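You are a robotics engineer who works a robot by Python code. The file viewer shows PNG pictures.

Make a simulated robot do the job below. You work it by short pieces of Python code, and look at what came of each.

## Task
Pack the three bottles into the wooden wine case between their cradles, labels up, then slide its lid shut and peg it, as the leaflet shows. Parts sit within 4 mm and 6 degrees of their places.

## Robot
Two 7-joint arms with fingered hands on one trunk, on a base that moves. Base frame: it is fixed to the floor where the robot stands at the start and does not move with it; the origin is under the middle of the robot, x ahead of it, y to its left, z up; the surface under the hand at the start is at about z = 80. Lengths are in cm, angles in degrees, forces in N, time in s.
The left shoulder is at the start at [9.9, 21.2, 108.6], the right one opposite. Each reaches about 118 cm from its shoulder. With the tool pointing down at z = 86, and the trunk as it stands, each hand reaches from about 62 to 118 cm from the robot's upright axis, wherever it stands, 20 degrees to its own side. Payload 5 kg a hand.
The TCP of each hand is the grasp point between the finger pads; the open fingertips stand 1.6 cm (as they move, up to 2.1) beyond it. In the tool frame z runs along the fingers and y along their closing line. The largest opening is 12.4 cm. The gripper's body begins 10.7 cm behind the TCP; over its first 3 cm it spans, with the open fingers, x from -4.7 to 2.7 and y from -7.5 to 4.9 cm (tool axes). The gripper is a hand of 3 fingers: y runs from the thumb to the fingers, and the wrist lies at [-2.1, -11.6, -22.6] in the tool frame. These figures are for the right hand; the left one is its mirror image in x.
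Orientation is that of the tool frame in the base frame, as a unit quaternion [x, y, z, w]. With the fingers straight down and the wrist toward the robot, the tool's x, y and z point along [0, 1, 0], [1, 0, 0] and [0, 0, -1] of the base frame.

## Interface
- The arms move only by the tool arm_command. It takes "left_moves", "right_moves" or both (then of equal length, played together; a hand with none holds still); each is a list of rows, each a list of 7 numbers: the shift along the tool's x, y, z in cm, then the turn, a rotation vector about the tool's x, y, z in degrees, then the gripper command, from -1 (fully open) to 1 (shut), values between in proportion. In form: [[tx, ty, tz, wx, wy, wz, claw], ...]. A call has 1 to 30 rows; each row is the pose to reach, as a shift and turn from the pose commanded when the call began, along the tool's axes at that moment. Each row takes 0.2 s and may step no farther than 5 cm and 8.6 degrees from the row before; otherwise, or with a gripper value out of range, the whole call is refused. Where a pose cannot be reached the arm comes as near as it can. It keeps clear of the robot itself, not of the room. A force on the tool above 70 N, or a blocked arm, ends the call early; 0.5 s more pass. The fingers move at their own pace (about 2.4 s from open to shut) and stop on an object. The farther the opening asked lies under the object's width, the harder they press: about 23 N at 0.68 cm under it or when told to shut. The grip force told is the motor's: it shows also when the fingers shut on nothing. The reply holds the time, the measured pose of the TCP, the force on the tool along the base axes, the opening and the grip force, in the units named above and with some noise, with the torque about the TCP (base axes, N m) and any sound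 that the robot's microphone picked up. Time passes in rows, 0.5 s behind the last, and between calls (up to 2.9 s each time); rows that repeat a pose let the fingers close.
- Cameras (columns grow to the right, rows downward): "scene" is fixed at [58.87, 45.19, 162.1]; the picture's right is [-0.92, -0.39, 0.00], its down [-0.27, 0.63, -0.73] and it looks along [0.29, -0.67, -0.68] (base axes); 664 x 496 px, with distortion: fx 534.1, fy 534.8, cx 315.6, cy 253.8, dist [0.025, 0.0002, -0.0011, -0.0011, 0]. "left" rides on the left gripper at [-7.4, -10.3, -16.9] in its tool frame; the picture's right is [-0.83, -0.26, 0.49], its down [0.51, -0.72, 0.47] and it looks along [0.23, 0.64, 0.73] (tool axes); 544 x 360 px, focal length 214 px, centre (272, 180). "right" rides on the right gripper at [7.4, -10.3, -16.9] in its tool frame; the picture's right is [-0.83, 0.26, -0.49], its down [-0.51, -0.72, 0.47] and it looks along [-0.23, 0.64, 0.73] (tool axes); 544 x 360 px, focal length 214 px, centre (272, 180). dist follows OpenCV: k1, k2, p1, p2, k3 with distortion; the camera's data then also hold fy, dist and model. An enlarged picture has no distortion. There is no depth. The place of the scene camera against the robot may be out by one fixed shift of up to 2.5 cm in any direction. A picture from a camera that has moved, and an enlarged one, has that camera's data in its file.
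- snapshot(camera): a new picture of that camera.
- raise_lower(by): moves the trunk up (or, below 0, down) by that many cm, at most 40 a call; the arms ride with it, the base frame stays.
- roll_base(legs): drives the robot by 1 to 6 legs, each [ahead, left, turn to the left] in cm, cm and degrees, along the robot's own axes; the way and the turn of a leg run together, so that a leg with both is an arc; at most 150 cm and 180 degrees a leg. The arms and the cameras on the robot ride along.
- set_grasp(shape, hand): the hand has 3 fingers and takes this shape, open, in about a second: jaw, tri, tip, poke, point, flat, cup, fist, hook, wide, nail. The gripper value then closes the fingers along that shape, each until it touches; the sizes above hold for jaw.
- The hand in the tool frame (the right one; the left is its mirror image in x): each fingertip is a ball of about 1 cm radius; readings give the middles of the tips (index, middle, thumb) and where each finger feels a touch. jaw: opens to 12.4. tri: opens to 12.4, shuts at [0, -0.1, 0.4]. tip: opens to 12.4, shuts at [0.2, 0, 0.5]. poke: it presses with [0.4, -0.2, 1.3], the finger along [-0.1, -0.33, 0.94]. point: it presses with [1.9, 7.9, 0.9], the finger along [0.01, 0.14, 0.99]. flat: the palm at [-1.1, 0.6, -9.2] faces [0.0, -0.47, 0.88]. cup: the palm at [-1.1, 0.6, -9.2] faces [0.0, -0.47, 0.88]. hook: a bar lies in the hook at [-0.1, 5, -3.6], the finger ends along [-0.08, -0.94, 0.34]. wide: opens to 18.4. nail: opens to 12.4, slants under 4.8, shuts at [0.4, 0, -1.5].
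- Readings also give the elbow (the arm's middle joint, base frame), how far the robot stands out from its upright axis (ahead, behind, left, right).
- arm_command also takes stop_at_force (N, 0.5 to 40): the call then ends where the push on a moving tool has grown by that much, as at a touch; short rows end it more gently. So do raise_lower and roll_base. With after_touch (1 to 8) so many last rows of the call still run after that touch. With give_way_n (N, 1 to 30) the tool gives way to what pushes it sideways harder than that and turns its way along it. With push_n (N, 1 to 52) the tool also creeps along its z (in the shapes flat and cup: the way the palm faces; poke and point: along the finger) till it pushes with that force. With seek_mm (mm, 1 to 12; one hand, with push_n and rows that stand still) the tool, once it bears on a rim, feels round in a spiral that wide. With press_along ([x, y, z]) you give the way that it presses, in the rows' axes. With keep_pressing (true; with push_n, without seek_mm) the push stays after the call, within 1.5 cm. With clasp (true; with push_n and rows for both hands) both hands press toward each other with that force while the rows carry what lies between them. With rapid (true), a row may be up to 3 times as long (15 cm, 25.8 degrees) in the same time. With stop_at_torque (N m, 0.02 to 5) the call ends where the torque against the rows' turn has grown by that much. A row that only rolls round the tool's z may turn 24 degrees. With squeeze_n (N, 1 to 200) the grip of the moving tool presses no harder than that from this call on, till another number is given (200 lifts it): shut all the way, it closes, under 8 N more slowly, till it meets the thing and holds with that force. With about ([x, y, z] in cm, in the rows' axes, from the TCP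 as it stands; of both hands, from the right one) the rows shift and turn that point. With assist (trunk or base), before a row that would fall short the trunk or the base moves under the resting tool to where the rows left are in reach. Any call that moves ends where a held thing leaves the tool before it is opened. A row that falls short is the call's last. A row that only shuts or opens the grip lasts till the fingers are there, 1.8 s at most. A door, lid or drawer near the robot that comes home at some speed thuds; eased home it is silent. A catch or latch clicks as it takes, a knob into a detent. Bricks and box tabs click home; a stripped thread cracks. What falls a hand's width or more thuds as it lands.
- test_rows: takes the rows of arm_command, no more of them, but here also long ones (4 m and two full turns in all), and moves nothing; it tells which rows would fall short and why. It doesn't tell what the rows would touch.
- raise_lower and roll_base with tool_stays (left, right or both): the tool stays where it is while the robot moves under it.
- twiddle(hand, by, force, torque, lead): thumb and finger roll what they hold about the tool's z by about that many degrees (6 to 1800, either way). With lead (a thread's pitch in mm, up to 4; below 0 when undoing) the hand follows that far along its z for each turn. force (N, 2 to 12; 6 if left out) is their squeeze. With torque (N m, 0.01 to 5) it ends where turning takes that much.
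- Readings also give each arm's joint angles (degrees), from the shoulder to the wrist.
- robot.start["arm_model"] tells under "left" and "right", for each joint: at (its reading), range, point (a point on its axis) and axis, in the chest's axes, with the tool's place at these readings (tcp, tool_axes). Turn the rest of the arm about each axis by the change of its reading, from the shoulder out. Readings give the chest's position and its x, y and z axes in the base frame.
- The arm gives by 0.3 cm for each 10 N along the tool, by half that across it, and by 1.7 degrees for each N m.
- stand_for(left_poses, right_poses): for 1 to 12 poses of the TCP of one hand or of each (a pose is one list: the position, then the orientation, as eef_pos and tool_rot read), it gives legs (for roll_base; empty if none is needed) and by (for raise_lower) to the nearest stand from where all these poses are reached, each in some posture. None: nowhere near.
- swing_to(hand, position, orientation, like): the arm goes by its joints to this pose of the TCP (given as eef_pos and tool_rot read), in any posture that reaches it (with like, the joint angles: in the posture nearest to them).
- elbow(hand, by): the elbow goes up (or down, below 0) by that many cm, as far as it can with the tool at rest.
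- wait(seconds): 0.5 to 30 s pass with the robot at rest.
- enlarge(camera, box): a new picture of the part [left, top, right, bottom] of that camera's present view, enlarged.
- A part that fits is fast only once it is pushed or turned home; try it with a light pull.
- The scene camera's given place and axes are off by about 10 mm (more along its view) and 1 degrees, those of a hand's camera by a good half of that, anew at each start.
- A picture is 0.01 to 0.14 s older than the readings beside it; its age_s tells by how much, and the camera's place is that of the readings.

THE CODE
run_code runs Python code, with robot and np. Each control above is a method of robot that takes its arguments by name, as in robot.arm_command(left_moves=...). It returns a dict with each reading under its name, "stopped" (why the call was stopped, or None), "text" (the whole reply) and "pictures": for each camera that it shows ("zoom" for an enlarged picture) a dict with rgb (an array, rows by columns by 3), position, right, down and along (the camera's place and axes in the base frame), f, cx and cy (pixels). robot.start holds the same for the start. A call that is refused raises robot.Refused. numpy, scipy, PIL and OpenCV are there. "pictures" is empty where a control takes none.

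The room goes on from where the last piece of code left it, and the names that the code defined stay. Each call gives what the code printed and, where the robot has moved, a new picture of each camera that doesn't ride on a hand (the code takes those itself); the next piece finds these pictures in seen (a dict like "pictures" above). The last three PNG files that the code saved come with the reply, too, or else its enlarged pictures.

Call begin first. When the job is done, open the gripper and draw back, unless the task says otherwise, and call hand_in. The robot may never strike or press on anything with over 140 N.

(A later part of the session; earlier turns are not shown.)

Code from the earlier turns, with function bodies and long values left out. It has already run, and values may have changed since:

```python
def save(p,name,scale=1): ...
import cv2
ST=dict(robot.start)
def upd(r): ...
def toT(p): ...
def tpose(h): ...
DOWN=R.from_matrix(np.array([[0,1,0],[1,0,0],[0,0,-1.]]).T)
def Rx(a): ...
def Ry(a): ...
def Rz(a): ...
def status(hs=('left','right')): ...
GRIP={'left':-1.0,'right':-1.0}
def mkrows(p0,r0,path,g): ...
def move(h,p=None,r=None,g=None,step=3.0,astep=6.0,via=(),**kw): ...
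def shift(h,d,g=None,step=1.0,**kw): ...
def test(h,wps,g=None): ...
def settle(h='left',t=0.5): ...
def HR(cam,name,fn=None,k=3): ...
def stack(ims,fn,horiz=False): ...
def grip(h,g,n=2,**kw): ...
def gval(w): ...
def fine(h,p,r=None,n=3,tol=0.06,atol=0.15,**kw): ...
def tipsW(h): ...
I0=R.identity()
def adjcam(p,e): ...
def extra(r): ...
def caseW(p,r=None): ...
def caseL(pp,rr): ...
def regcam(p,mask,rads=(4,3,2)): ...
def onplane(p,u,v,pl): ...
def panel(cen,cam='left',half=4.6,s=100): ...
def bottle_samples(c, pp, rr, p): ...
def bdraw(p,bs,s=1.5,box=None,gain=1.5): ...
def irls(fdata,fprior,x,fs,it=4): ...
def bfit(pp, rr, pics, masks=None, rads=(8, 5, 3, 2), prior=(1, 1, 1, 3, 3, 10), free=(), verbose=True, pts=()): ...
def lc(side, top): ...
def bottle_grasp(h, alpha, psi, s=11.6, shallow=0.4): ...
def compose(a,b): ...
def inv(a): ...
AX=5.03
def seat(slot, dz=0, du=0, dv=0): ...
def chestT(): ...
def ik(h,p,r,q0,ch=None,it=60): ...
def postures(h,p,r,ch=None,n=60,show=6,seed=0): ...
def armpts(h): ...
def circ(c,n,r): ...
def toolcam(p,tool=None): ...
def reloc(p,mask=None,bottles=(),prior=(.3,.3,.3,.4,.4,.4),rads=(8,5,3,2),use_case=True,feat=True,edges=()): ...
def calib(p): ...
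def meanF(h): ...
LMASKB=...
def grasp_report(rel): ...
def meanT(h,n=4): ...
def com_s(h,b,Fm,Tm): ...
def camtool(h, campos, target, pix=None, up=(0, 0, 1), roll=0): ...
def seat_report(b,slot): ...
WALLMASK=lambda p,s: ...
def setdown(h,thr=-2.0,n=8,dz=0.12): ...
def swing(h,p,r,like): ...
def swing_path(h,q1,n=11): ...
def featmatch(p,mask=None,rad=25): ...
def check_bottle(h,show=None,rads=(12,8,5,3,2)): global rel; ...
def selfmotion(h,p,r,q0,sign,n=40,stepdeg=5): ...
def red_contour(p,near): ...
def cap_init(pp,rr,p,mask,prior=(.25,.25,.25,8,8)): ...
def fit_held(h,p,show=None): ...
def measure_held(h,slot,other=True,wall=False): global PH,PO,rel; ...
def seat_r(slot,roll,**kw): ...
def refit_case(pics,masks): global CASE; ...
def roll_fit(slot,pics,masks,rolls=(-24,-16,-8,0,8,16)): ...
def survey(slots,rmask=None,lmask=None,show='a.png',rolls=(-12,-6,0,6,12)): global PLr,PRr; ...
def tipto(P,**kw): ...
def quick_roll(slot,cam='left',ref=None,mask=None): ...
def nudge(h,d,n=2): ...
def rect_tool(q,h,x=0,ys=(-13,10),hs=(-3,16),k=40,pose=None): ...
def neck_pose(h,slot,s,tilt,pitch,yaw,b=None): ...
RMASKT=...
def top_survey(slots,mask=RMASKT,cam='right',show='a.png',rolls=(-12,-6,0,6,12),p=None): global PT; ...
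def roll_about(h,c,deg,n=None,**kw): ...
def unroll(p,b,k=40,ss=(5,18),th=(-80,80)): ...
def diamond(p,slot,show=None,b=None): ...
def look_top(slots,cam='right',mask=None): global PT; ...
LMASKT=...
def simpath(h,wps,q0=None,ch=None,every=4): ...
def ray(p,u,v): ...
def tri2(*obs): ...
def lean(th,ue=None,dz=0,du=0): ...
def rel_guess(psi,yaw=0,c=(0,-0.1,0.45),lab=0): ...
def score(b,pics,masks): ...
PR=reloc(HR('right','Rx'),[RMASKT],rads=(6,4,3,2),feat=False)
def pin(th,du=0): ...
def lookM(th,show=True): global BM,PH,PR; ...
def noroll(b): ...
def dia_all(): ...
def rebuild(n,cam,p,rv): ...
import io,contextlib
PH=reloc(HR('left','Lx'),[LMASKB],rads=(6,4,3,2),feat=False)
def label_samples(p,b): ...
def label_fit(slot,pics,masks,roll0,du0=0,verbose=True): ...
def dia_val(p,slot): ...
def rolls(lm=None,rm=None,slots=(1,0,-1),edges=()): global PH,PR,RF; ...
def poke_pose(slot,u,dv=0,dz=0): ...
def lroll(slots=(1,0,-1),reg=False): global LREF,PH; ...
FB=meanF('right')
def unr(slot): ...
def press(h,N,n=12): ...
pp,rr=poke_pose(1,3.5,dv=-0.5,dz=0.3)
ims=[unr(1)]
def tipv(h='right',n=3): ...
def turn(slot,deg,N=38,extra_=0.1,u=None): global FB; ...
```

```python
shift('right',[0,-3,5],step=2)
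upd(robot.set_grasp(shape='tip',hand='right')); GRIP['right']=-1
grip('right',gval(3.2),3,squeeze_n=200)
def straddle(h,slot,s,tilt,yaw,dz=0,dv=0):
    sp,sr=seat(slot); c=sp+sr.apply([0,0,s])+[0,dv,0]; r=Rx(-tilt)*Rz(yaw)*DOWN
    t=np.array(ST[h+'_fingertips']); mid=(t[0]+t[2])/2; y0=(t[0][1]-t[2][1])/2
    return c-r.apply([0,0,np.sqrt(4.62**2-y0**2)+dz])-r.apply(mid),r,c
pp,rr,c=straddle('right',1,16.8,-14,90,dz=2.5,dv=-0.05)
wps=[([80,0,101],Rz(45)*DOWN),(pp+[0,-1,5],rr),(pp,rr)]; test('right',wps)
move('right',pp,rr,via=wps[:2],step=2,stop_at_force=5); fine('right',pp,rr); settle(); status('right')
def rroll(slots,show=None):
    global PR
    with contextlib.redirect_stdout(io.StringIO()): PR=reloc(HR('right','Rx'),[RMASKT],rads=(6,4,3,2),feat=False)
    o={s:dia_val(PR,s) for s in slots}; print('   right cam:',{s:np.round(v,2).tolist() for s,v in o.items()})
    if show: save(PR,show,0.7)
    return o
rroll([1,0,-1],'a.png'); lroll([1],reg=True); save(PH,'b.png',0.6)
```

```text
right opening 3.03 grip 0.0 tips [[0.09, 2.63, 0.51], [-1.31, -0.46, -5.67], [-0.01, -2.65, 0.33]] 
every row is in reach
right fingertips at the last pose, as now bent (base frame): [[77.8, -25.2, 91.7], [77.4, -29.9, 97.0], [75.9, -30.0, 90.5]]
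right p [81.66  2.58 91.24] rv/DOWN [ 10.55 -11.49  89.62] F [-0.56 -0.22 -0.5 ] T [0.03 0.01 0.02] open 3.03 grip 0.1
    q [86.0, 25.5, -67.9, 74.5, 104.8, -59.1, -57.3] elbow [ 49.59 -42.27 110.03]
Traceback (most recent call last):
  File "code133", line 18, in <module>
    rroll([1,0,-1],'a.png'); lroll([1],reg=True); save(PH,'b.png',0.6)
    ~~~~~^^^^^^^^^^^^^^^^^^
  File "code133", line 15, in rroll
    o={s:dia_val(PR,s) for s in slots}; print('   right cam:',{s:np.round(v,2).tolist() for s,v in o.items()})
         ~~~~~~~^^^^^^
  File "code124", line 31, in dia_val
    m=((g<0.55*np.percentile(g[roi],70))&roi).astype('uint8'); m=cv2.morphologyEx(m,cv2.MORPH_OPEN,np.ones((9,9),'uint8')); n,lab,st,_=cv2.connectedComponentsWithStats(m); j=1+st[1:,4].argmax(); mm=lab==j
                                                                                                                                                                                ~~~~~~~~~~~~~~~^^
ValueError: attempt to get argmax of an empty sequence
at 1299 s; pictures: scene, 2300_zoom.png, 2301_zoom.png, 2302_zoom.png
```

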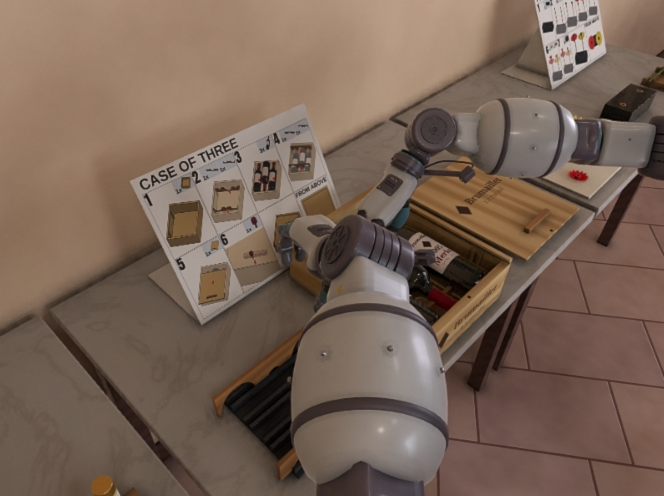

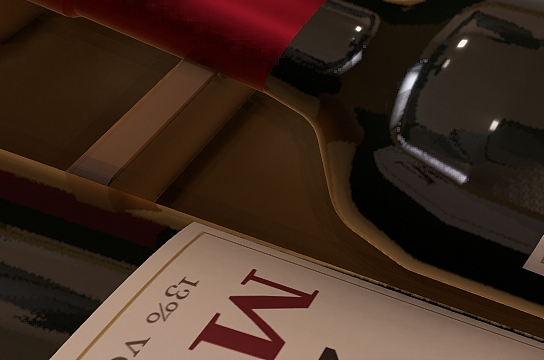

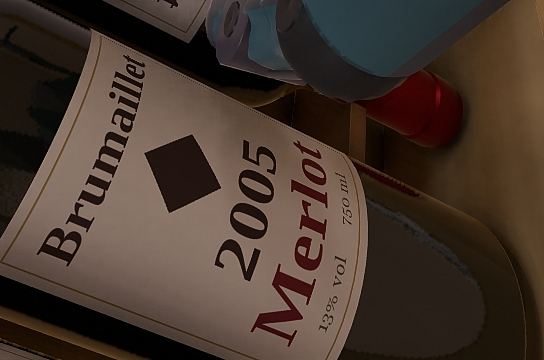

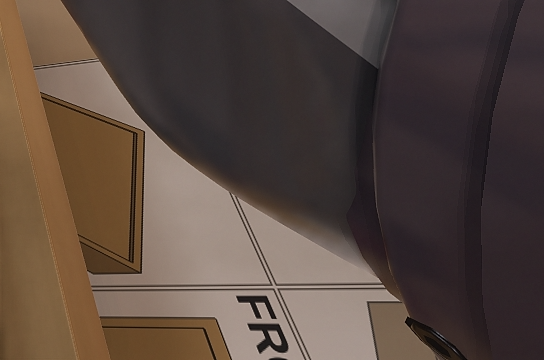

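```python
rroll([1,0],'a.png'); lroll([1],reg=True); save(PH,'b.png',0.7)
for s in (1,0): label_fit(s,[PH,PR],[[LMASKB],[RMASKT]],dia_val(PR,s)[1],dia_val(PR,s)[0])
```

```text
right cam: {1: [0.28, -10.44, 2.36], 0: [0.16, -8.55, 2.36]}
   left cam: {1: [0.03, -8.15, 2.33]}
  slot  1 du 0.30 | dv body 0.21 neck 0.19 | dz body -0.02 neck -0.14 | roll -12.3 [50, 64] med 0.33
  slot  0 du 0.15 | dv body 0.05 neck 0.04 | dz body -0.08 neck -0.02 | roll -8.8 [47, 73] med 0.21
at 1299 s; pictures: a.png, b.png
```

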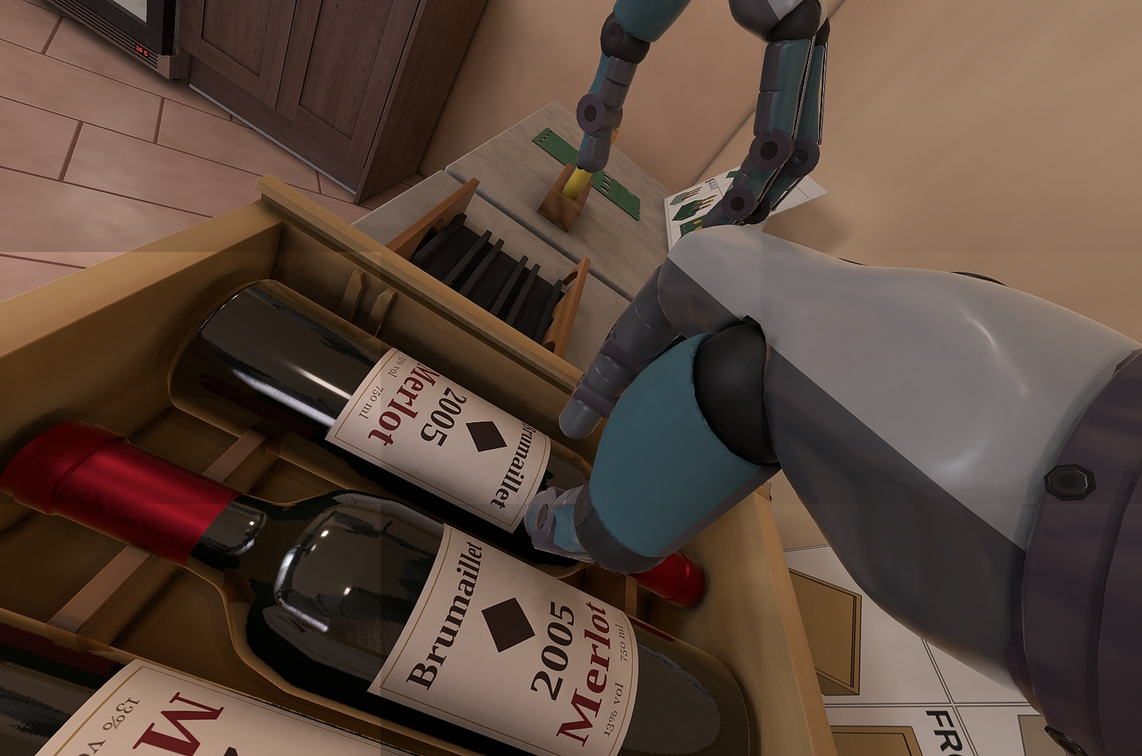

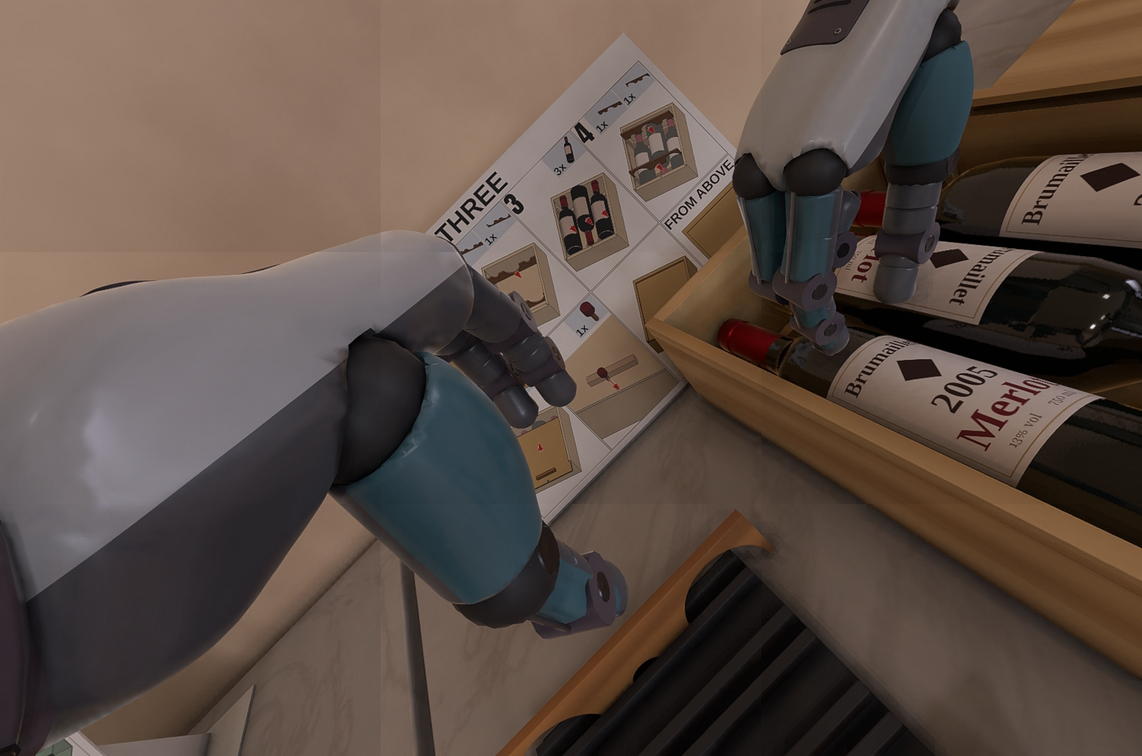

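```python
def press_z(h,N,n=12,lat=True):
    for i in range(n):
        r=tpose(h)[1]; F_=r.inv().apply(meanF(h)-FB)
        if abs(-F_[2]-N)<max(1.2,0.06*N) and (not lat or abs(F_[1])<2.0): break
        d=np.array([0,np.clip(F_[1]*0.035,-.1,.1) if lat else 0,np.clip((N+F_[2])*0.033,-.3,.3)]); nudge(h,r.apply(d),1)
    print('  press (tool axes)',F_,ST[h+'_touch'],ST[h+'_opening'])
def roll_cmd(h,deg,c,du=0):
    # turn from the commanded pose about the line through c
    p0,r0=tpose(h); n=int(np.ceil(abs(deg)/0.8)); rows=mkrows(p0,r0,[(c+Rx(-deg*t).apply(p0-c)+[du*t,0,0],Rx(-deg*t)*r0) for t in list(np.arange(1,n+1)/n)+[1,1]],GRIP[h])
    r=upd(robot.arm_command(**{h+'_moves':rows})); extra(r); print('  rolled',tpose(h)[1].inv().apply(meanF(h)-FB),'T',toT(ST[h+'_ft_torque']),ST[h+'_touch'])
pp,rr,c=straddle('right',1,16.8,-16,90,dz=0.35,dv=0.15); FB=meanF('right')
move('right',pp,rr,step=0.7,stop_at_force=2); fine('right',pp,rr)
shift('right',rr.apply([0,0,0.8]),step=0.15,stop_at_force=1.5)
press_z('right',6); press_z('right',26); rroll([1,0])
t=np.array(ST['right_fingertips']); tp,tr_=tpose('right'); c=caseW([2,8.1,AX])
roll_cmd('right',3,c,du=-0.1); rroll([1,0]); roll_cmd('right',3,c,du=-0.1); rroll([1,0],'a.png')
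```

```text
>> stopped in row 6 (right hand): the force on the tool changed by as much as was asked; the commanded pose now lies on the row's line, as far along as the tool got
STOPPED: stopped in row 6 (right hand): the force on the tool changed by as much as was asked; the commanded pose now lies on the row's line, as far along as the tool got
  press (tool axes) [ 0.05 -0.21 -5.72] [[0.0, 2.32, 1.24], None, [-0.6, -2.47, 1.4]] 3.37
  press (tool axes) [  0.85  -0.47 -24.81] [[-0.02, 2.31, 1.1], None, [-0.34, -2.6, 1.25]] 3.38
   right cam: {1: [0.31, -9.23, 2.35], 0: [0.56, 30.29, 2.82]}
  rolled [  0.14  -0.65 -22.16] T [ 0.09  0.02 -0.03] [[-0.07, 2.26, 1.11], None, [-0.35, -2.64, 1.29]]
   right cam: {1: [0.28, 1.62, 2.76], 0: [0.16, -2.37, 2.49]}
  rolled [ -2.01  -0.75 -22.74] T [ 0.17  0.   -0.09] [[-0.07, 2.32, 1.16], None, [-0.48, -2.58, 1.3]]
   right cam: {1: [0.29, -3.68, 2.41], 0: [0.23, -8.92, 2.38]}
at 1324 s; pictures: scene, a.png
```

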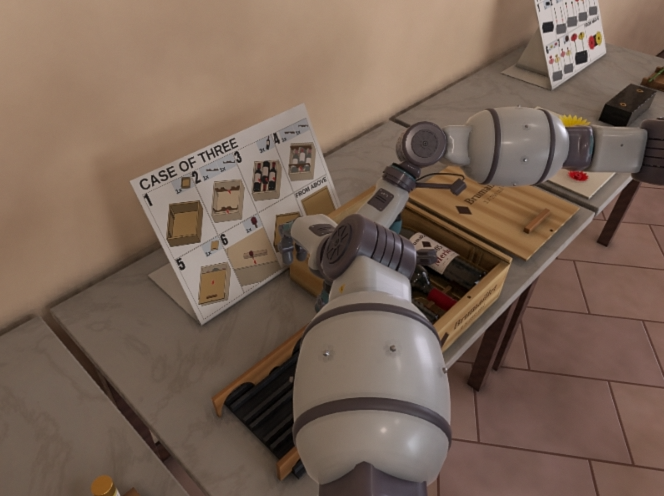

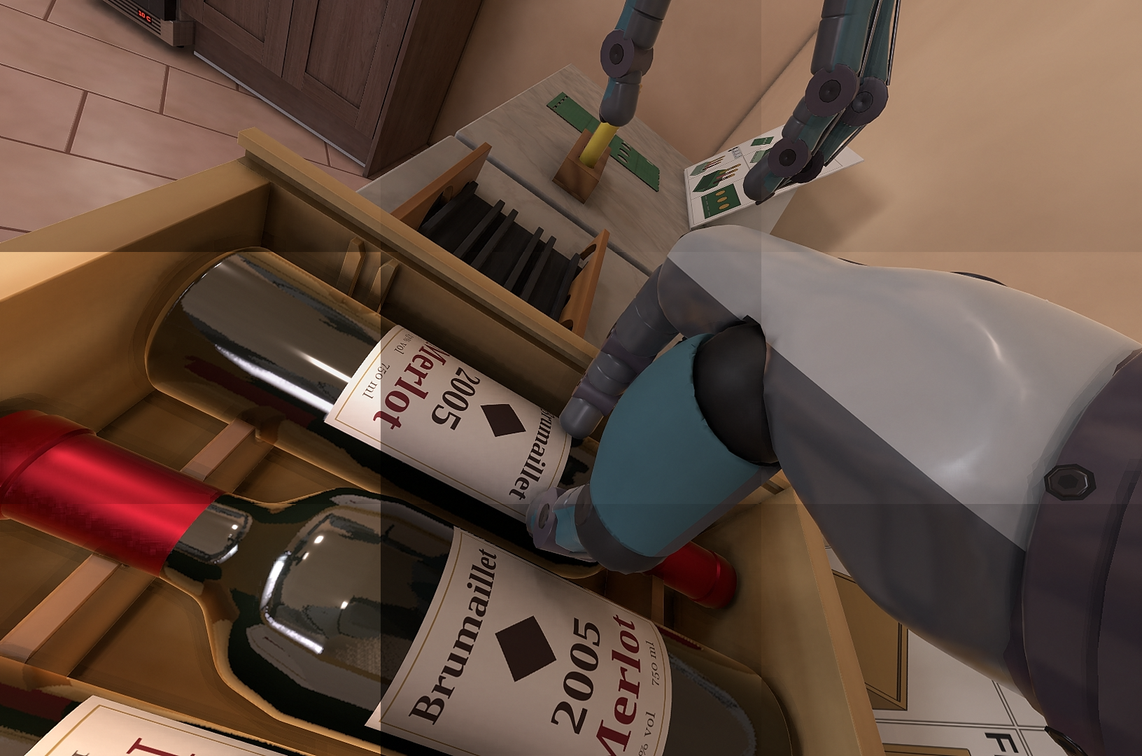

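```python
def both(slots,show=None):
    global PH,PR
    with contextlib.redirect_stdout(io.StringIO()):
        PR=reloc(HR('right','Rx'),[RMASKT],rads=(10,6,4,3,2),feat=False); PH=reloc(HR('left','Lx'),[LMASKB],rads=(10,6,4,3,2),feat=False)
    out={}
    for s in slots:
        d=[]
        for p in(PH,PR):
            try: d.append(dia_val(p,s))
            except Exception: d.append((0,0,0))
        ok=[i for i,x in enumerate(d) if abs(x[2]-2.36)<.15]; print('    diamond',np.round(d,2).tolist())
        if ok: out[s]=label_fit(s,[(PH,PR)[i] for i in ok],[[(LMASKB,RMASKT)[i]] for i in ok],np.mean([d[i][1] for i in ok]),np.mean([d[i][0] for i in ok]))[0]
    if show: save(PH,'a.png',0.6); save(PR,'b.png',0.6)
    return out
roll_cmd('right',2,c,du=-0.25); both([1])
roll_cmd('right',2,c,du=-0.2); both([1,0],True)
```

```text
rolled [ -6.63  -0.8  -25.1 ] T [ 0.16 -0.09 -0.15] [[-0.01, 2.22, 1.09], None, [-0.62, -2.68, 1.39]]
    diamond [[0.07, -1.85, 2.31], [0.25, -3.3, 2.42]]
  slot  1 du 0.12 | dv body 0.16 neck 0.15 | dz body -0.08 neck 0.08 | roll -4.5 [49, 37] med 0.11
  rolled [-10.05  -2.58 -23.73] T [ 0.24 -0.02 -0.17] [[0.07, 2.02, 0.94], None, [-0.23, -2.79, 1.38]]
    diamond [[0.0, -1.67, 2.31], [0.21, -2.97, 2.43]]
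  slot  1 du 0.06 | dv body 0.16 neck 0.17 | dz body -0.08 neck 0.09 | roll -4.4 [48, 32] med 0.11
    diamond [[-0.06, -7.4, 2.22], [0.23, -8.94, 2.38]]
  slot  0 du 0.03 | dv body -0.02 neck -0.08 | dz body 0.08 neck 0.21 | roll -7.1 [40, 29] med 0.33
at 1328 s; pictures: scene, a.png, b.png
```

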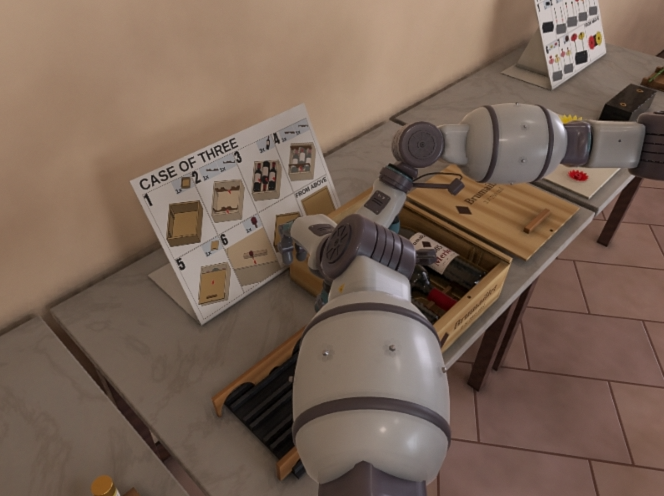

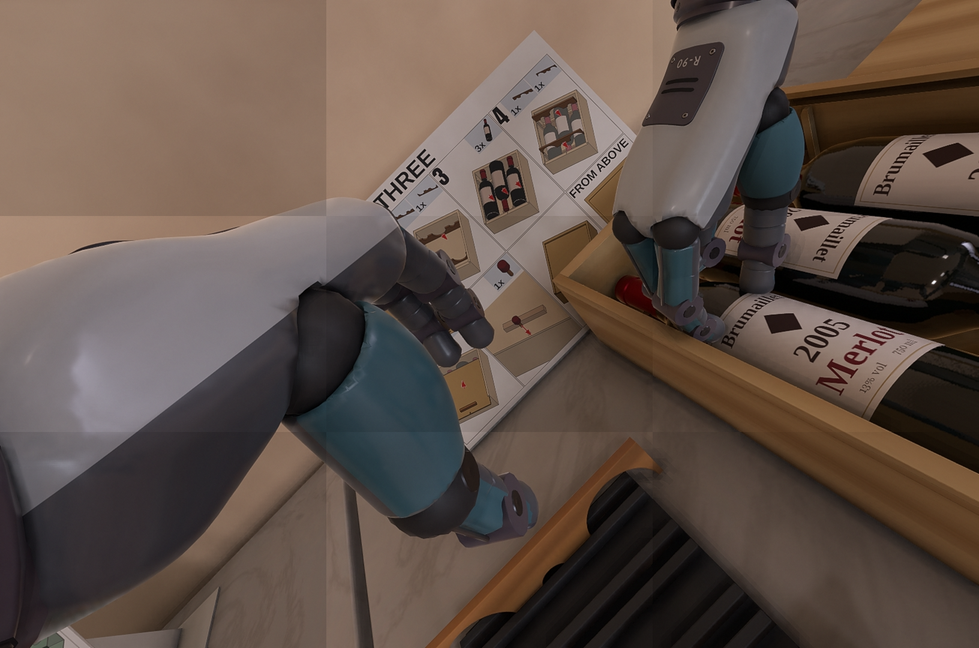

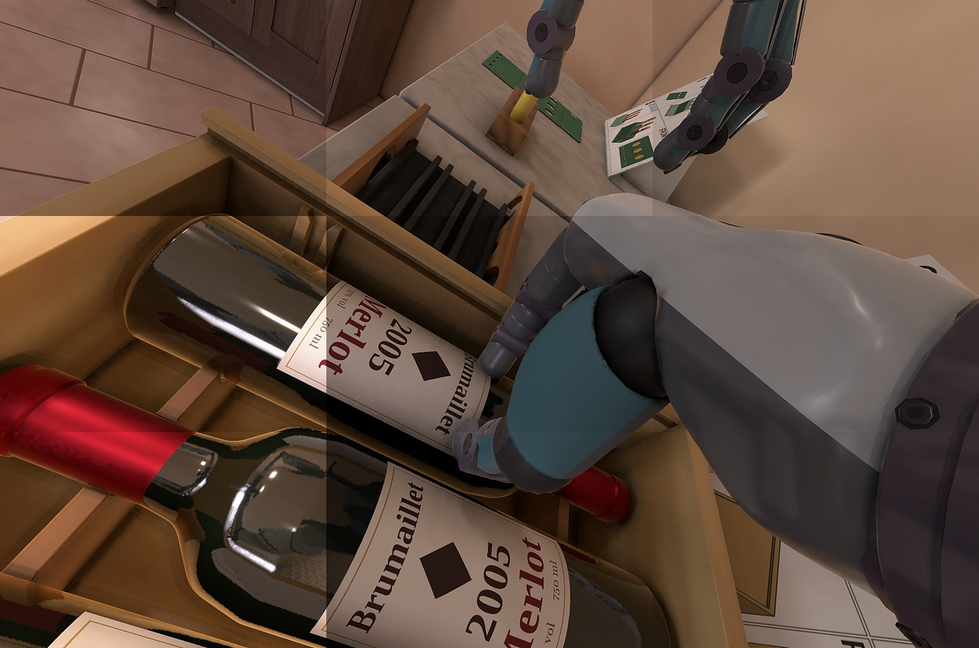

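```python
def unload(h,up=2.0):
    for i in range(3):
        F_=meanF(h)-FB; r=tpose(h)[1]; f=r.inv().apply(F_)
        if i==0: nudge(h,r.apply([f[0]*0.05,f[1]*0.04,0]),2)
        else: nudge(h,r.apply([f[0]*0.03,f[1]*0.03,f[2]*0.033]),3)
    shift(h,tpose(h)[1].apply([0,0,-up]),step=0.7); settle()
unload('right'); status('right'); both([1,0],True)
```

```text
>> stopped in row 1 (right hand): the held thing left the tool; the commanded pose is now the measured one
STOPPED: stopped in row 1 (right hand): the held thing left the tool; the commanded pose is now the measured one
right p [81.78  4.16 88.97] rv/DOWN [ 5.   -5.09 89.91] F [ 0.26 -0.11  0.7 ] T [ 0.03  0.01 -0.01] open 3.17 grip 0.0
    q [88.9, 22.4, -72.8, 72.6, 99.7, -60.2, -52.1] elbow [ 51.22 -39.72 111.58]
    diamond [[0.12, -5.41, 2.33], [0.23, -6.82, 2.38]]
  slot  1 du 0.18 | dv body 0.03 neck 0.12 | dz body -0.10 neck 0.07 | roll -6.6 [50, 50] med 0.13
    diamond [[0.04, -7.52, 2.22], [0.22, -9.06, 2.39]]
  slot  0 du 0.15 | dv body 0.10 neck -0.00 | dz body -0.13 neck 0.20 | roll -9.4 [53, 62] med 0.42
at 1335 s; pictures: scene, a.png, b.png
```

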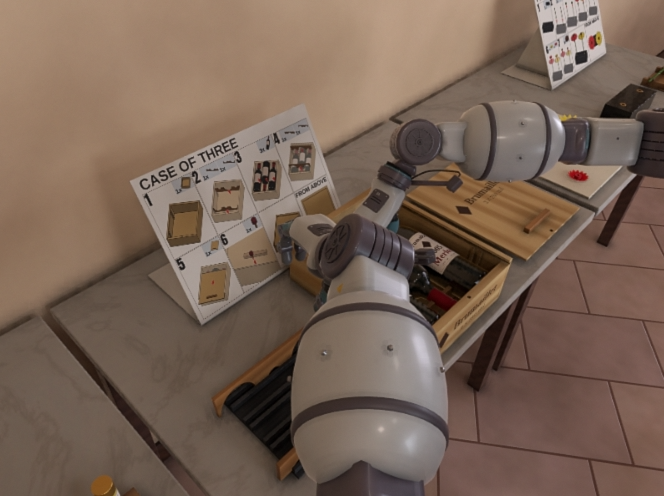

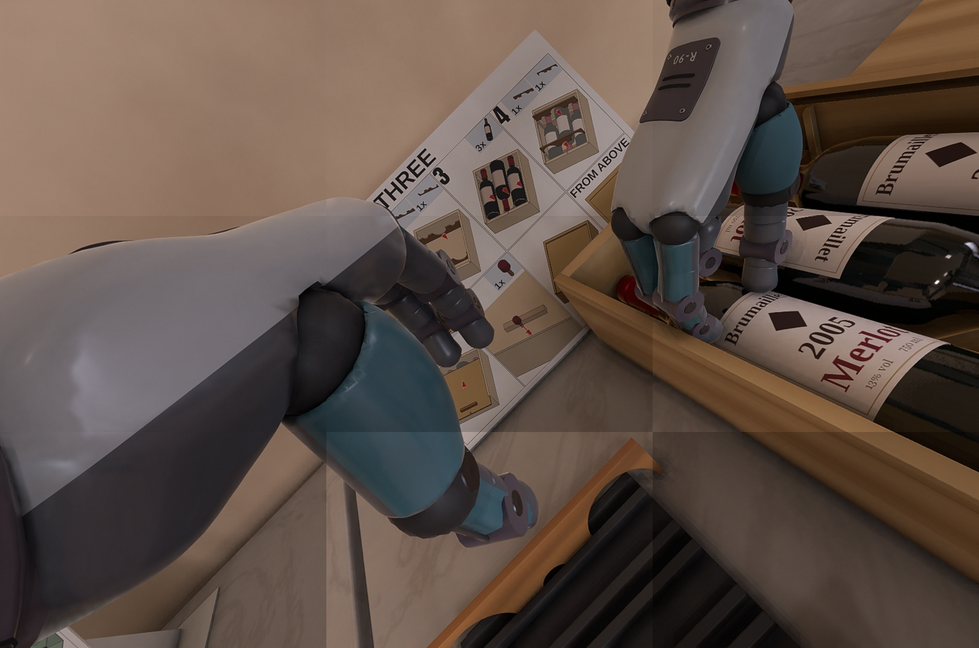

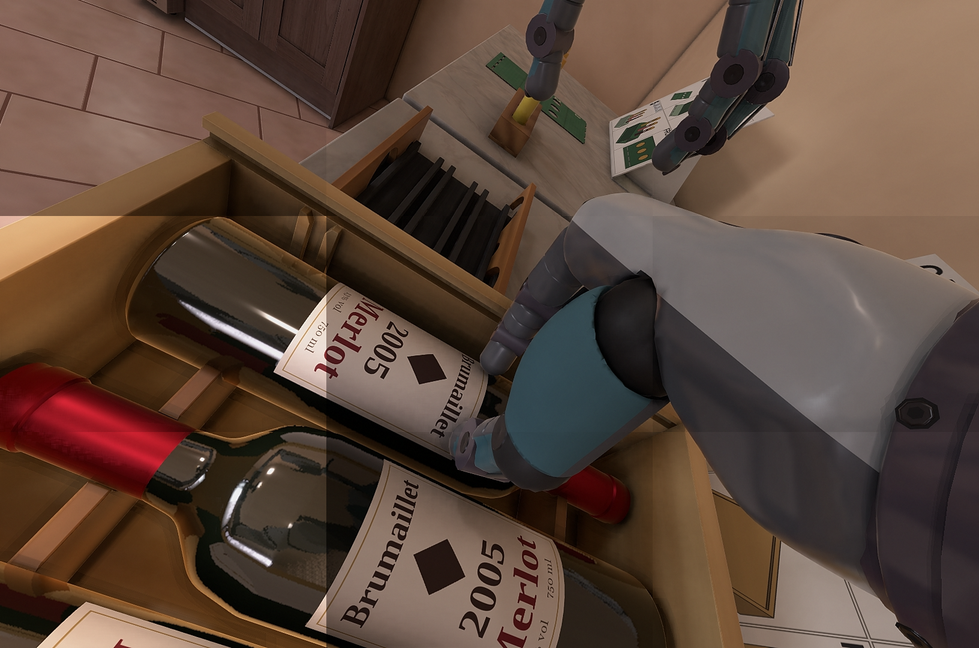

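```python
shift('right',[0,0,1.2],step=0.6)
pp,rr,c=straddle('right',1,17.0,-17,90,dz=0.5,dv=0.05)
move('right',pp,rr,via=[(pp+[0,0,1.2],rr)],step=0.7,astep=3,stop_at_force=3); fine('right',pp,rr); FB=meanF('right')
shift('right',rr.apply([0,0,1.0]),step=0.15,stop_at_force=1.5)
press_z('right',6); press_z('right',30); o=both([1]); c=caseW([2,8.1,AX-0.1])
for i in range(4):
    roll_cmd('right',2.5,c); o=both([1])
    if o[1][5]>0.5: break
status('right')
```

```text
>> stopped in row 8 (right hand): the force on the tool changed by as much as was asked; the commanded pose now lies on the row's line, as far along as the tool got
STOPPED: stopped in row 8 (right hand): the force on the tool changed by as much as was asked; the commanded pose now lies on the row's line, as far along as the tool got
  press (tool axes) [-1.05  0.58 -5.48] [[-0.03, 2.48, 1.44], None, [0.0, -2.42, 1.14]] 3.45
  press (tool axes) [  1.06  -0.77 -30.53] [[0.04, 2.3, 1.2], None, [0.08, -2.5, 1.09]] 3.23
    diamond [[-0.06, -5.5, 2.33], [0.24, -8.13, 2.36]]
  slot  1 du 0.12 | dv body -0.12 neck -0.08 | dz body -0.01 neck 0.07 | roll -5.9 [41, 39] med 0.08
  rolled [  0.52  -1.32 -28.54] T [-0.07  0.01 -0.01] [[-0.08, 2.27, 1.16], None, [-0.03, -2.55, 1.05]]
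    diamond [[-0.05, -2.55, 2.32], [0.24, -4.87, 2.43]]
  slot  1 du -0.03 | dv body -0.09 neck 0.31 | dz body 0.24 neck -0.34 | roll -5.8 [36, 36] med 0.29
  rolled [  1.25  -1.62 -28.21] T [0.35 0.05 0.02] [[0.05, 2.16, 1.13], None, [0.01, -2.52, 1.12]]
    diamond [[-0.01, -1.79, 2.31], [0.24, -3.2, 2.42]]
  slot  1 du 0.03 | dv body 0.18 neck 0.19 | dz body -0.05 neck 0.10 | roll -4.7 [42, 36] med 0.15
  rolled [ -0.4   -5.24 -29.57] T [-0.1   0.04 -0.06] [[0.1, 2.31, 0.95], None, [-0.15, -2.45, 1.12]]
    diamond [[-0.07, 1.27, 2.34], [0.26, -0.2, 2.43]]
  slot  1 du 0.00 | dv body -0.06 neck 0.26 | dz body 0.03 neck -0.16 | roll 0.2 [40, 33] med 0.56
  rolled [  0.32  -3.88 -29.82] T [-0.04 -0.01 -0.07] [[0.06, 2.29, 1.12], None, [-0.11, -2.48, 1.09]]
    diamond [[0.12, 3.59, 2.35], [0.25, 2.02, 2.44]]
  slot  1 du 0.15 | dv body 0.11 neck 0.01 | dz body -0.07 neck 0.04 | roll 2.3 [49, 37] med 0.15
right p [82.    4.3  88.73] rv/DOWN [ 5.6  -6.27 89.85] F [-0.06 -6.37 29.4 ] T [-0.04 -0.01 -0.07] open 3.28 grip 0.1
    q [87.8, 21.8, -71.3, 71.1, 99.7, -60.4, -53.9] elbow [ 50.96 -39.29 110.29]
at 1393 s; pictures: scene, 2591_zoom.png, 2592_zoom.png, 2593_zoom.png
```

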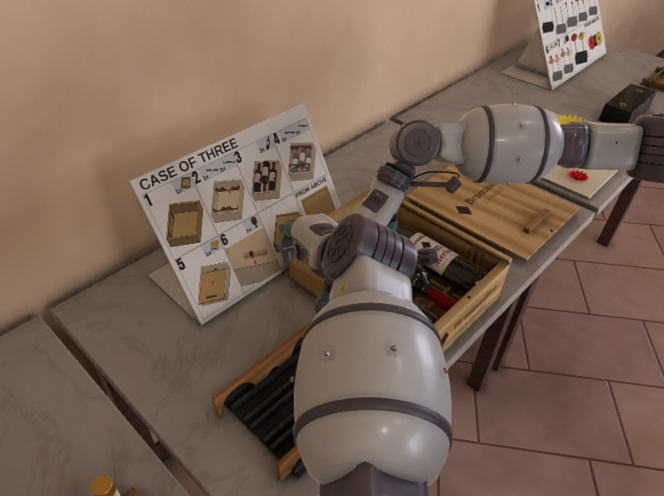

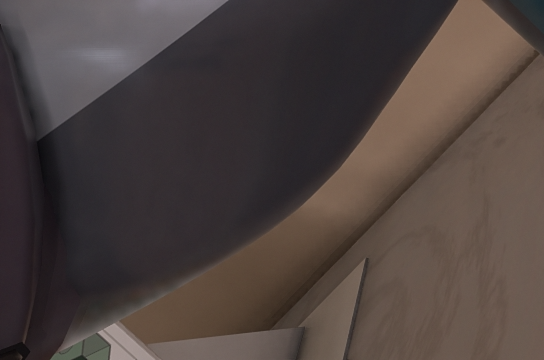

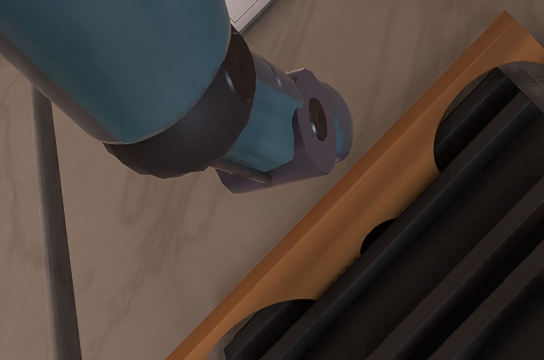

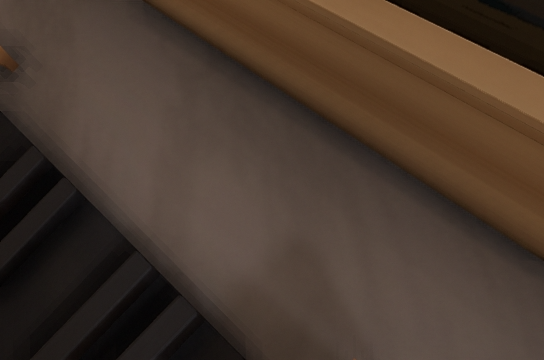

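```python
unload('right'); 
if ST['stopped']: shift('right',tpose('right')[1].apply([0,0,-2]),step=0.7)
shift('right',[0,-2,3],step=1); settle(); both([1,0],True)
move('right',[82,-3,96],Rx(-8)*Rz(90)*DOWN); settle(); both([1,0,-1],True)
```

```text
diamond [[0.06, 0.49, 2.36], [0.12, -0.79, 2.37]]
  slot  1 du 0.18 | dv body -0.01 neck 0.16 | dz body -0.22 neck 0.12 | roll -0.8 [56, 72] med 0.24
    diamond [[0.08, -7.34, 2.23], [0.19, -9.39, 2.38]]
  slot  0 du 0.14 | dv body 0.09 neck 0.05 | dz body -0.15 neck 0.09 | roll -10.0 [60, 88] med 0.27
    diamond [[-0.03, 0.54, 2.37], [0.04, 0.92, 2.38]]
  slot  1 du 0.06 | dv body 0.03 neck 0.19 | dz body -0.14 neck 0.13 | roll -0.7 [56, 64] med 0.25
    diamond [[-0.02, -7.34, 2.23], [0.12, -6.27, 2.36]]
  slot  0 du 0.01 | dv body 0.33 neck 0.16 | dz body 0.09 neck -0.02 | roll -12.5 [70, 52] med 0.25
    diamond [[-0.59, -23.23, 5.03], [0.14, 13.29, 2.42]]
  slot -1 du 0.19 | dv body 0.21 neck 0.30 | dz body -0.17 neck 0.03 | roll 9.2 [88] med 0.15
at 1411 s; pictures: scene, a.png, b.png
```

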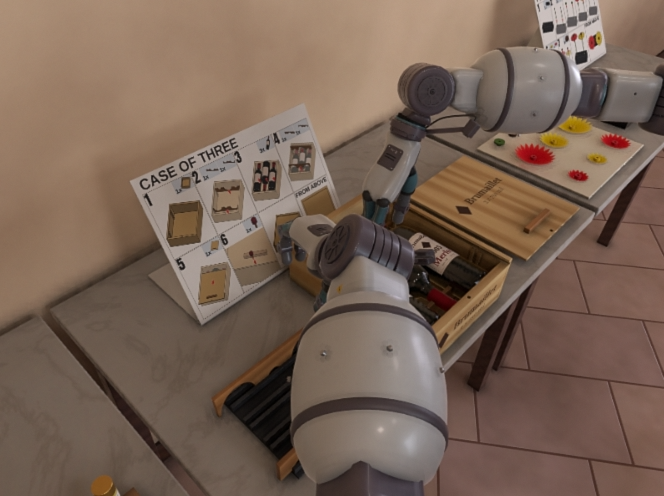

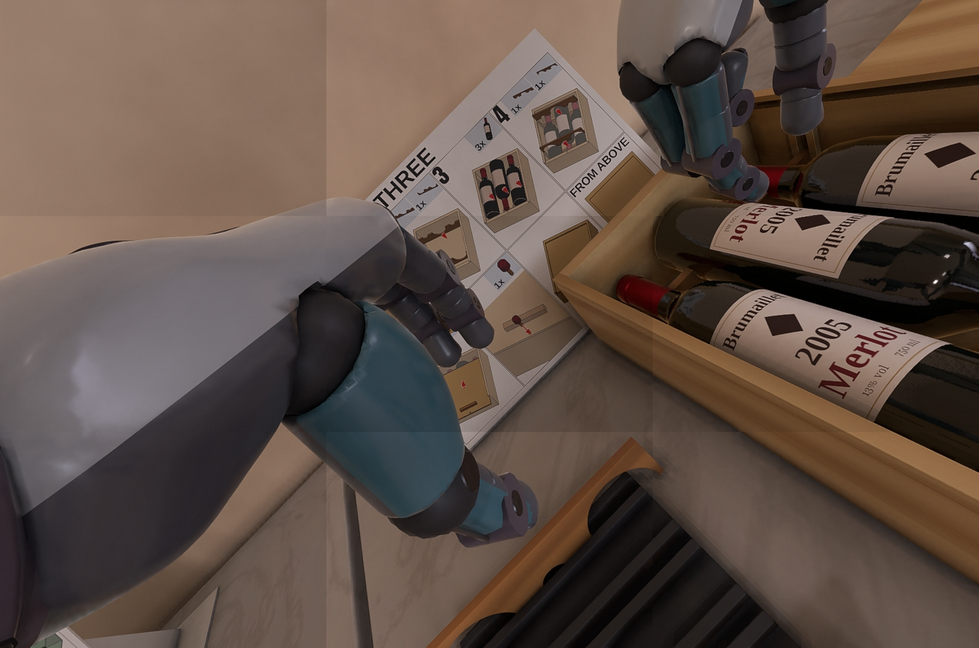

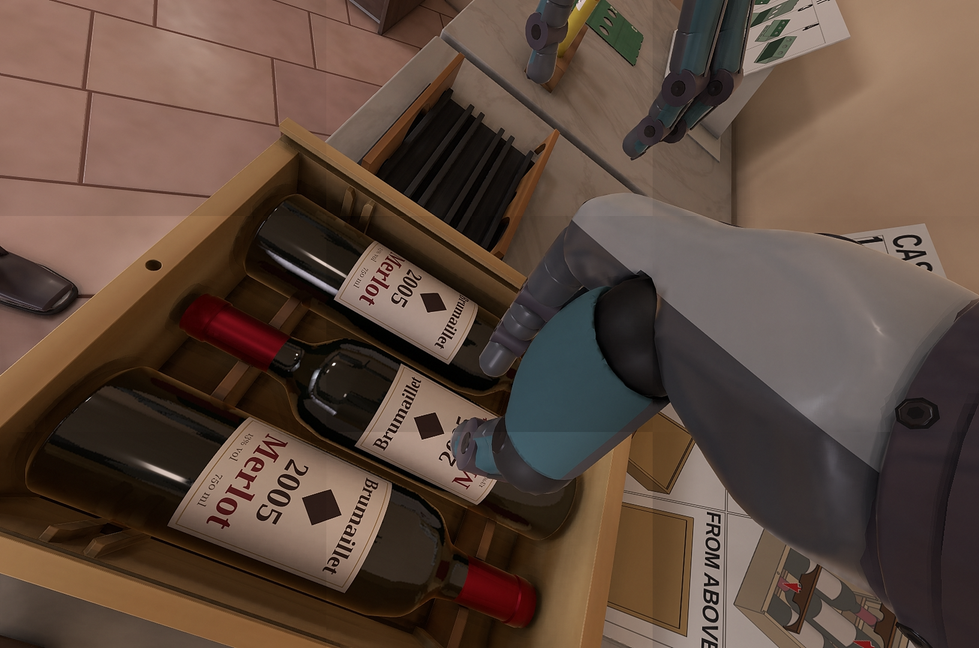

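```python
move('right',[80,-28.5,100],Ry(-15)*Rz(20)*DOWN,via=[([81,-15,102],Rz(55)*DOWN)])
upd(robot.set_grasp(shape='tip',hand='left')); GRIP['left']=-1; grip('left',gval(3.2),3,squeeze_n=200)
LM=LMASKT
def both(slots,show=None):
    global PH,PR
    with contextlib.redirect_stdout(io.StringIO()):
        PR=reloc(HR('right','Rx'),[RMASKT],rads=(10,6,4,3,2),feat=False); PH=reloc(HR('left','Lx'),[LM],rads=(10,6,4,3,2),feat=False)
    out={}
    for s in slots:
        d=[]
        for p in(PH,PR):
            try: d.append(dia_val(p,s))
            except Exception: d.append((0,0,0))
        ok=[i for i,x in enumerate(d) if abs(x[2]-2.36)<.15]; print('    diamond',np.round(d,2).tolist())
        if ok: out[s]=label_fit(s,[(PH,PR)[i] for i in ok],[[(LM,RMASKT)[i]] for i in ok],np.mean([d[i][1] for i in ok]),np.mean([d[i][0] for i in ok]))[0]
    if show: save(PH,'a.png',0.6); save(PR,'b.png',0.6)
    return out
pp,rr,c=straddle('left',-1,17.0,17,-90,dz=2.5,dv=0.15)
wps=[([81,5,102],Rz(-50)*DOWN),(pp+[0,1,5],rr),(pp,rr)]; test('left',wps)
move('left',pp,rr,via=wps[:2],step=2,stop_at_force=5); fine('left',pp,rr); settle(); status('left'); both([0,-1],True)
```

```text
left opening 3.16 grip 0.0 tips [[-0.21, 2.49, 0.51], [1.29, -0.41, -5.76], [0.02, -2.61, 0.39]] 
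every row is in reach
left fingertips at the last pose, as now bent (base frame): [[71.6, -41.5, 91.6], [74.7, -37.8, 96.6], [73.7, -36.9, 90.1]]
left p [81.78 -9.44 91.41] rv/DOWN [-13.47 -13.69 -89.34] F [-0.5   0.45 -0.2 ] T [-0.01 -0.    0.03] open 3.18 grip 0.0
    q [81.9, 24.5, -61.2, 73.8, 103.6, -61.5, -59.1] elbow [ 48.44  34.47 107.64]
    diamond [[0.15, -7.04, 2.3], [0.08, -9.53, 2.31]]
  slot  0 du 0.14 | dv body 0.05 neck 0.09 | dz body -0.10 neck -0.05 | roll -9.5 [60, 66] med 0.52
    diamond [[-0.16, -33.51, 2.54], [0.07, 10.22, 2.42]]
  slot -1 du 0.13 | dv body 0.09 neck 0.17 | dz body -0.04 neck -0.15 | roll 9.4 [78] med 0.10
at 1436 s; pictures: scene, a.png, b.png
```

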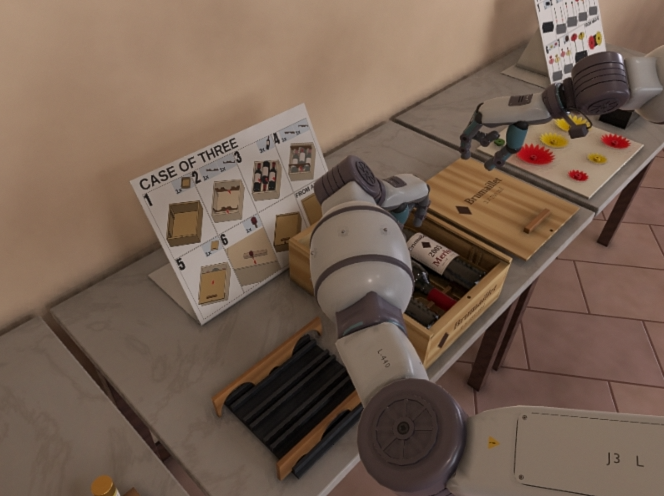

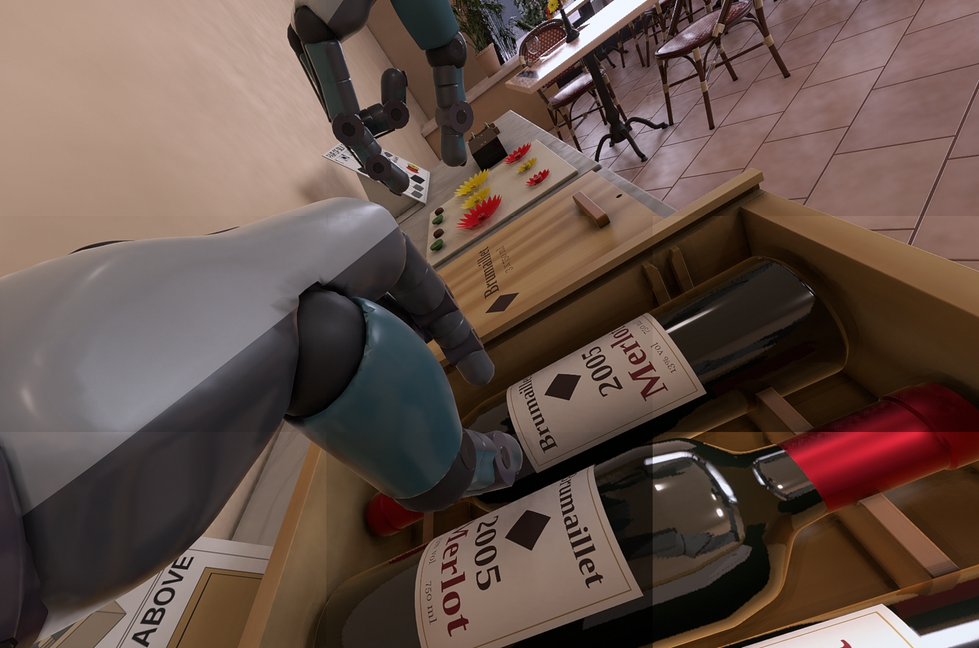

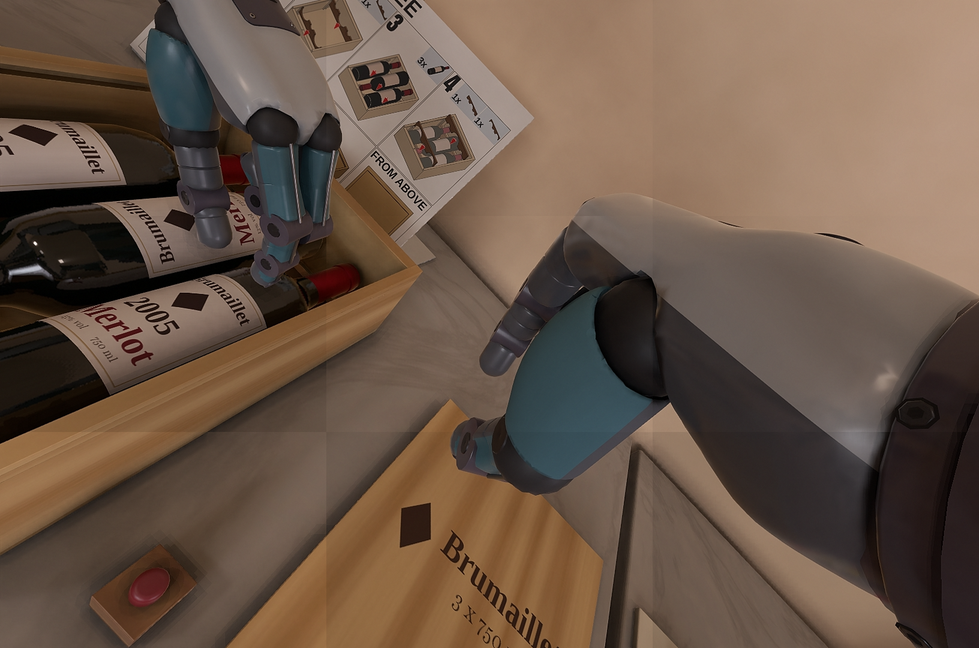

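```python
def dia_val(p,slot):
    im,S,T=unroll(p,seat(slot)); g=im.astype('float32').mean(-1); bg=cv2.morphologyEx(g,cv2.MORPH_CLOSE,np.ones((75,75),'uint8'))
    roi=(S>11.2)&(S<14.8)&(np.abs(T)<42); m=((g<0.55*bg)&roi).astype('uint8'); m=cv2.morphologyEx(m,cv2.MORPH_OPEN,np.ones((7,7),'uint8'))
    n,lab,st,_=cv2.connectedComponentsWithStats(m); j=1+np.abs(st[1:,4]/1600-2.38).argmin(); mm=lab==j
    sg=1 if slot else -1; return sg*(S[mm].mean()-13.0),-sg*T[mm].mean(),mm.sum()/1600
print(dia_val(PH,-1),dia_val(PR,-1))
pp,rr,c=straddle('left',-1,17.0,17.5,-90,dz=0.5,dv=0.1)
move('left',pp,rr,step=0.7,astep=3,stop_at_force=3); fine('left',pp,rr); FB=meanF('left')
with contextlib.redirect_stdout(io.StringIO()): shift('left',rr.apply([0,0,1.0]),step=0.15,stop_at_force=1.5)
press_z('left',6); press_z('left',30); o=both([-1]); c=caseW([2,-8.0,AX-0.1])
for i in range(5):
    roll_cmd('left',-2.4,c); o=both([-1])
    if -1 not in o or o[-1][5]<-0.8: break
status('left'); save(PR,'a.png',0.6)
```

```text
(np.float64(0.10291847237297524), np.float64(11.950993208113156), np.float64(2.3075)) (np.float64(0.07072808790126395), np.float64(10.205091238643949), np.float64(2.474375))
  press (tool axes) [-0.07 -1.42 -4.99] [[-0.22, 1.96, 1.19], None, [-0.03, -1.93, 0.99]] 3.3
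  press (tool axes) [ -0.96  -0.24 -28.68] [[-0.37, 2.76, 1.51], None, [0.03, -1.94, 0.83]] 3.55
    diamond [[0.17, 7.16, 2.37], [0.04, 5.18, 2.37]]
  slot -1 du 0.20 | dv body -0.08 neck 0.13 | dz body -0.18 neck -0.01 | roll 4.7 [69, 38] med 0.32
  rolled [ -0.83  -2.01 -29.22] T [-0.28  0.07  0.04] [[-0.53, 2.71, 1.49], None, [0.04, -1.94, 0.81]]
    diamond [[0.18, 6.42, 2.39], [0.04, 4.62, 2.37]]
  slot -1 du 0.20 | dv body -0.09 neck 0.10 | dz body -0.18 neck -0.01 | roll 4.3 [69, 39] med 0.30
  rolled [ -0.89  -1.96 -28.55] T [-0.35  0.08  0.02] [[-0.48, 2.75, 1.63], None, [0.0, -2.11, 0.88]]
    diamond [[0.17, 6.98, 2.39], [0.03, 4.46, 2.38]]
  slot -1 du 0.17 | dv body -0.12 neck 0.06 | dz body -0.15 neck -0.07 | roll 5.5 [62, 46] med 0.17
  rolled [  0.55  -2.87 -28.06] T [-0.4   0.11  0.05] [[-0.47, 2.73, 1.54], None, [-0.04, -2.24, 0.71]]
    diamond [[0.17, 6.0, 2.39], [0.03, 3.69, 2.38]]
  slot -1 du 0.17 | dv body -0.12 neck 0.03 | dz body -0.15 neck -0.06 | roll 4.9 [62, 46] med 0.17
  rolled [  0.84  -2.28 -28.01] T [-0.16  0.12  0.04] [[-0.5, 2.84, 1.64], None, [0.03, -2.24, 0.75]]
    diamond [[0.17, -0.89, 2.42], [0.06, -1.28, 2.39]]
  slot -1 du 0.19 | dv body -0.12 neck 0.03 | dz body -0.14 neck -0.03 | roll -1.4 [70, 38] med 0.39
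left p [ 82.06 -11.18  88.63] rv/DOWN [ -6.38  -6.9  -89.72] F [ 0.26  6.67 28.1 ] T [-0.16  0.12  0.04] open 3.6 grip 5.5
    q [84.3, 21.0, -65.5, 71.3, 95.9, -63.0, -53.9] elbow [ 50.26  31.74 108.44]
at 1479 s; pictures: scene, a.png
```

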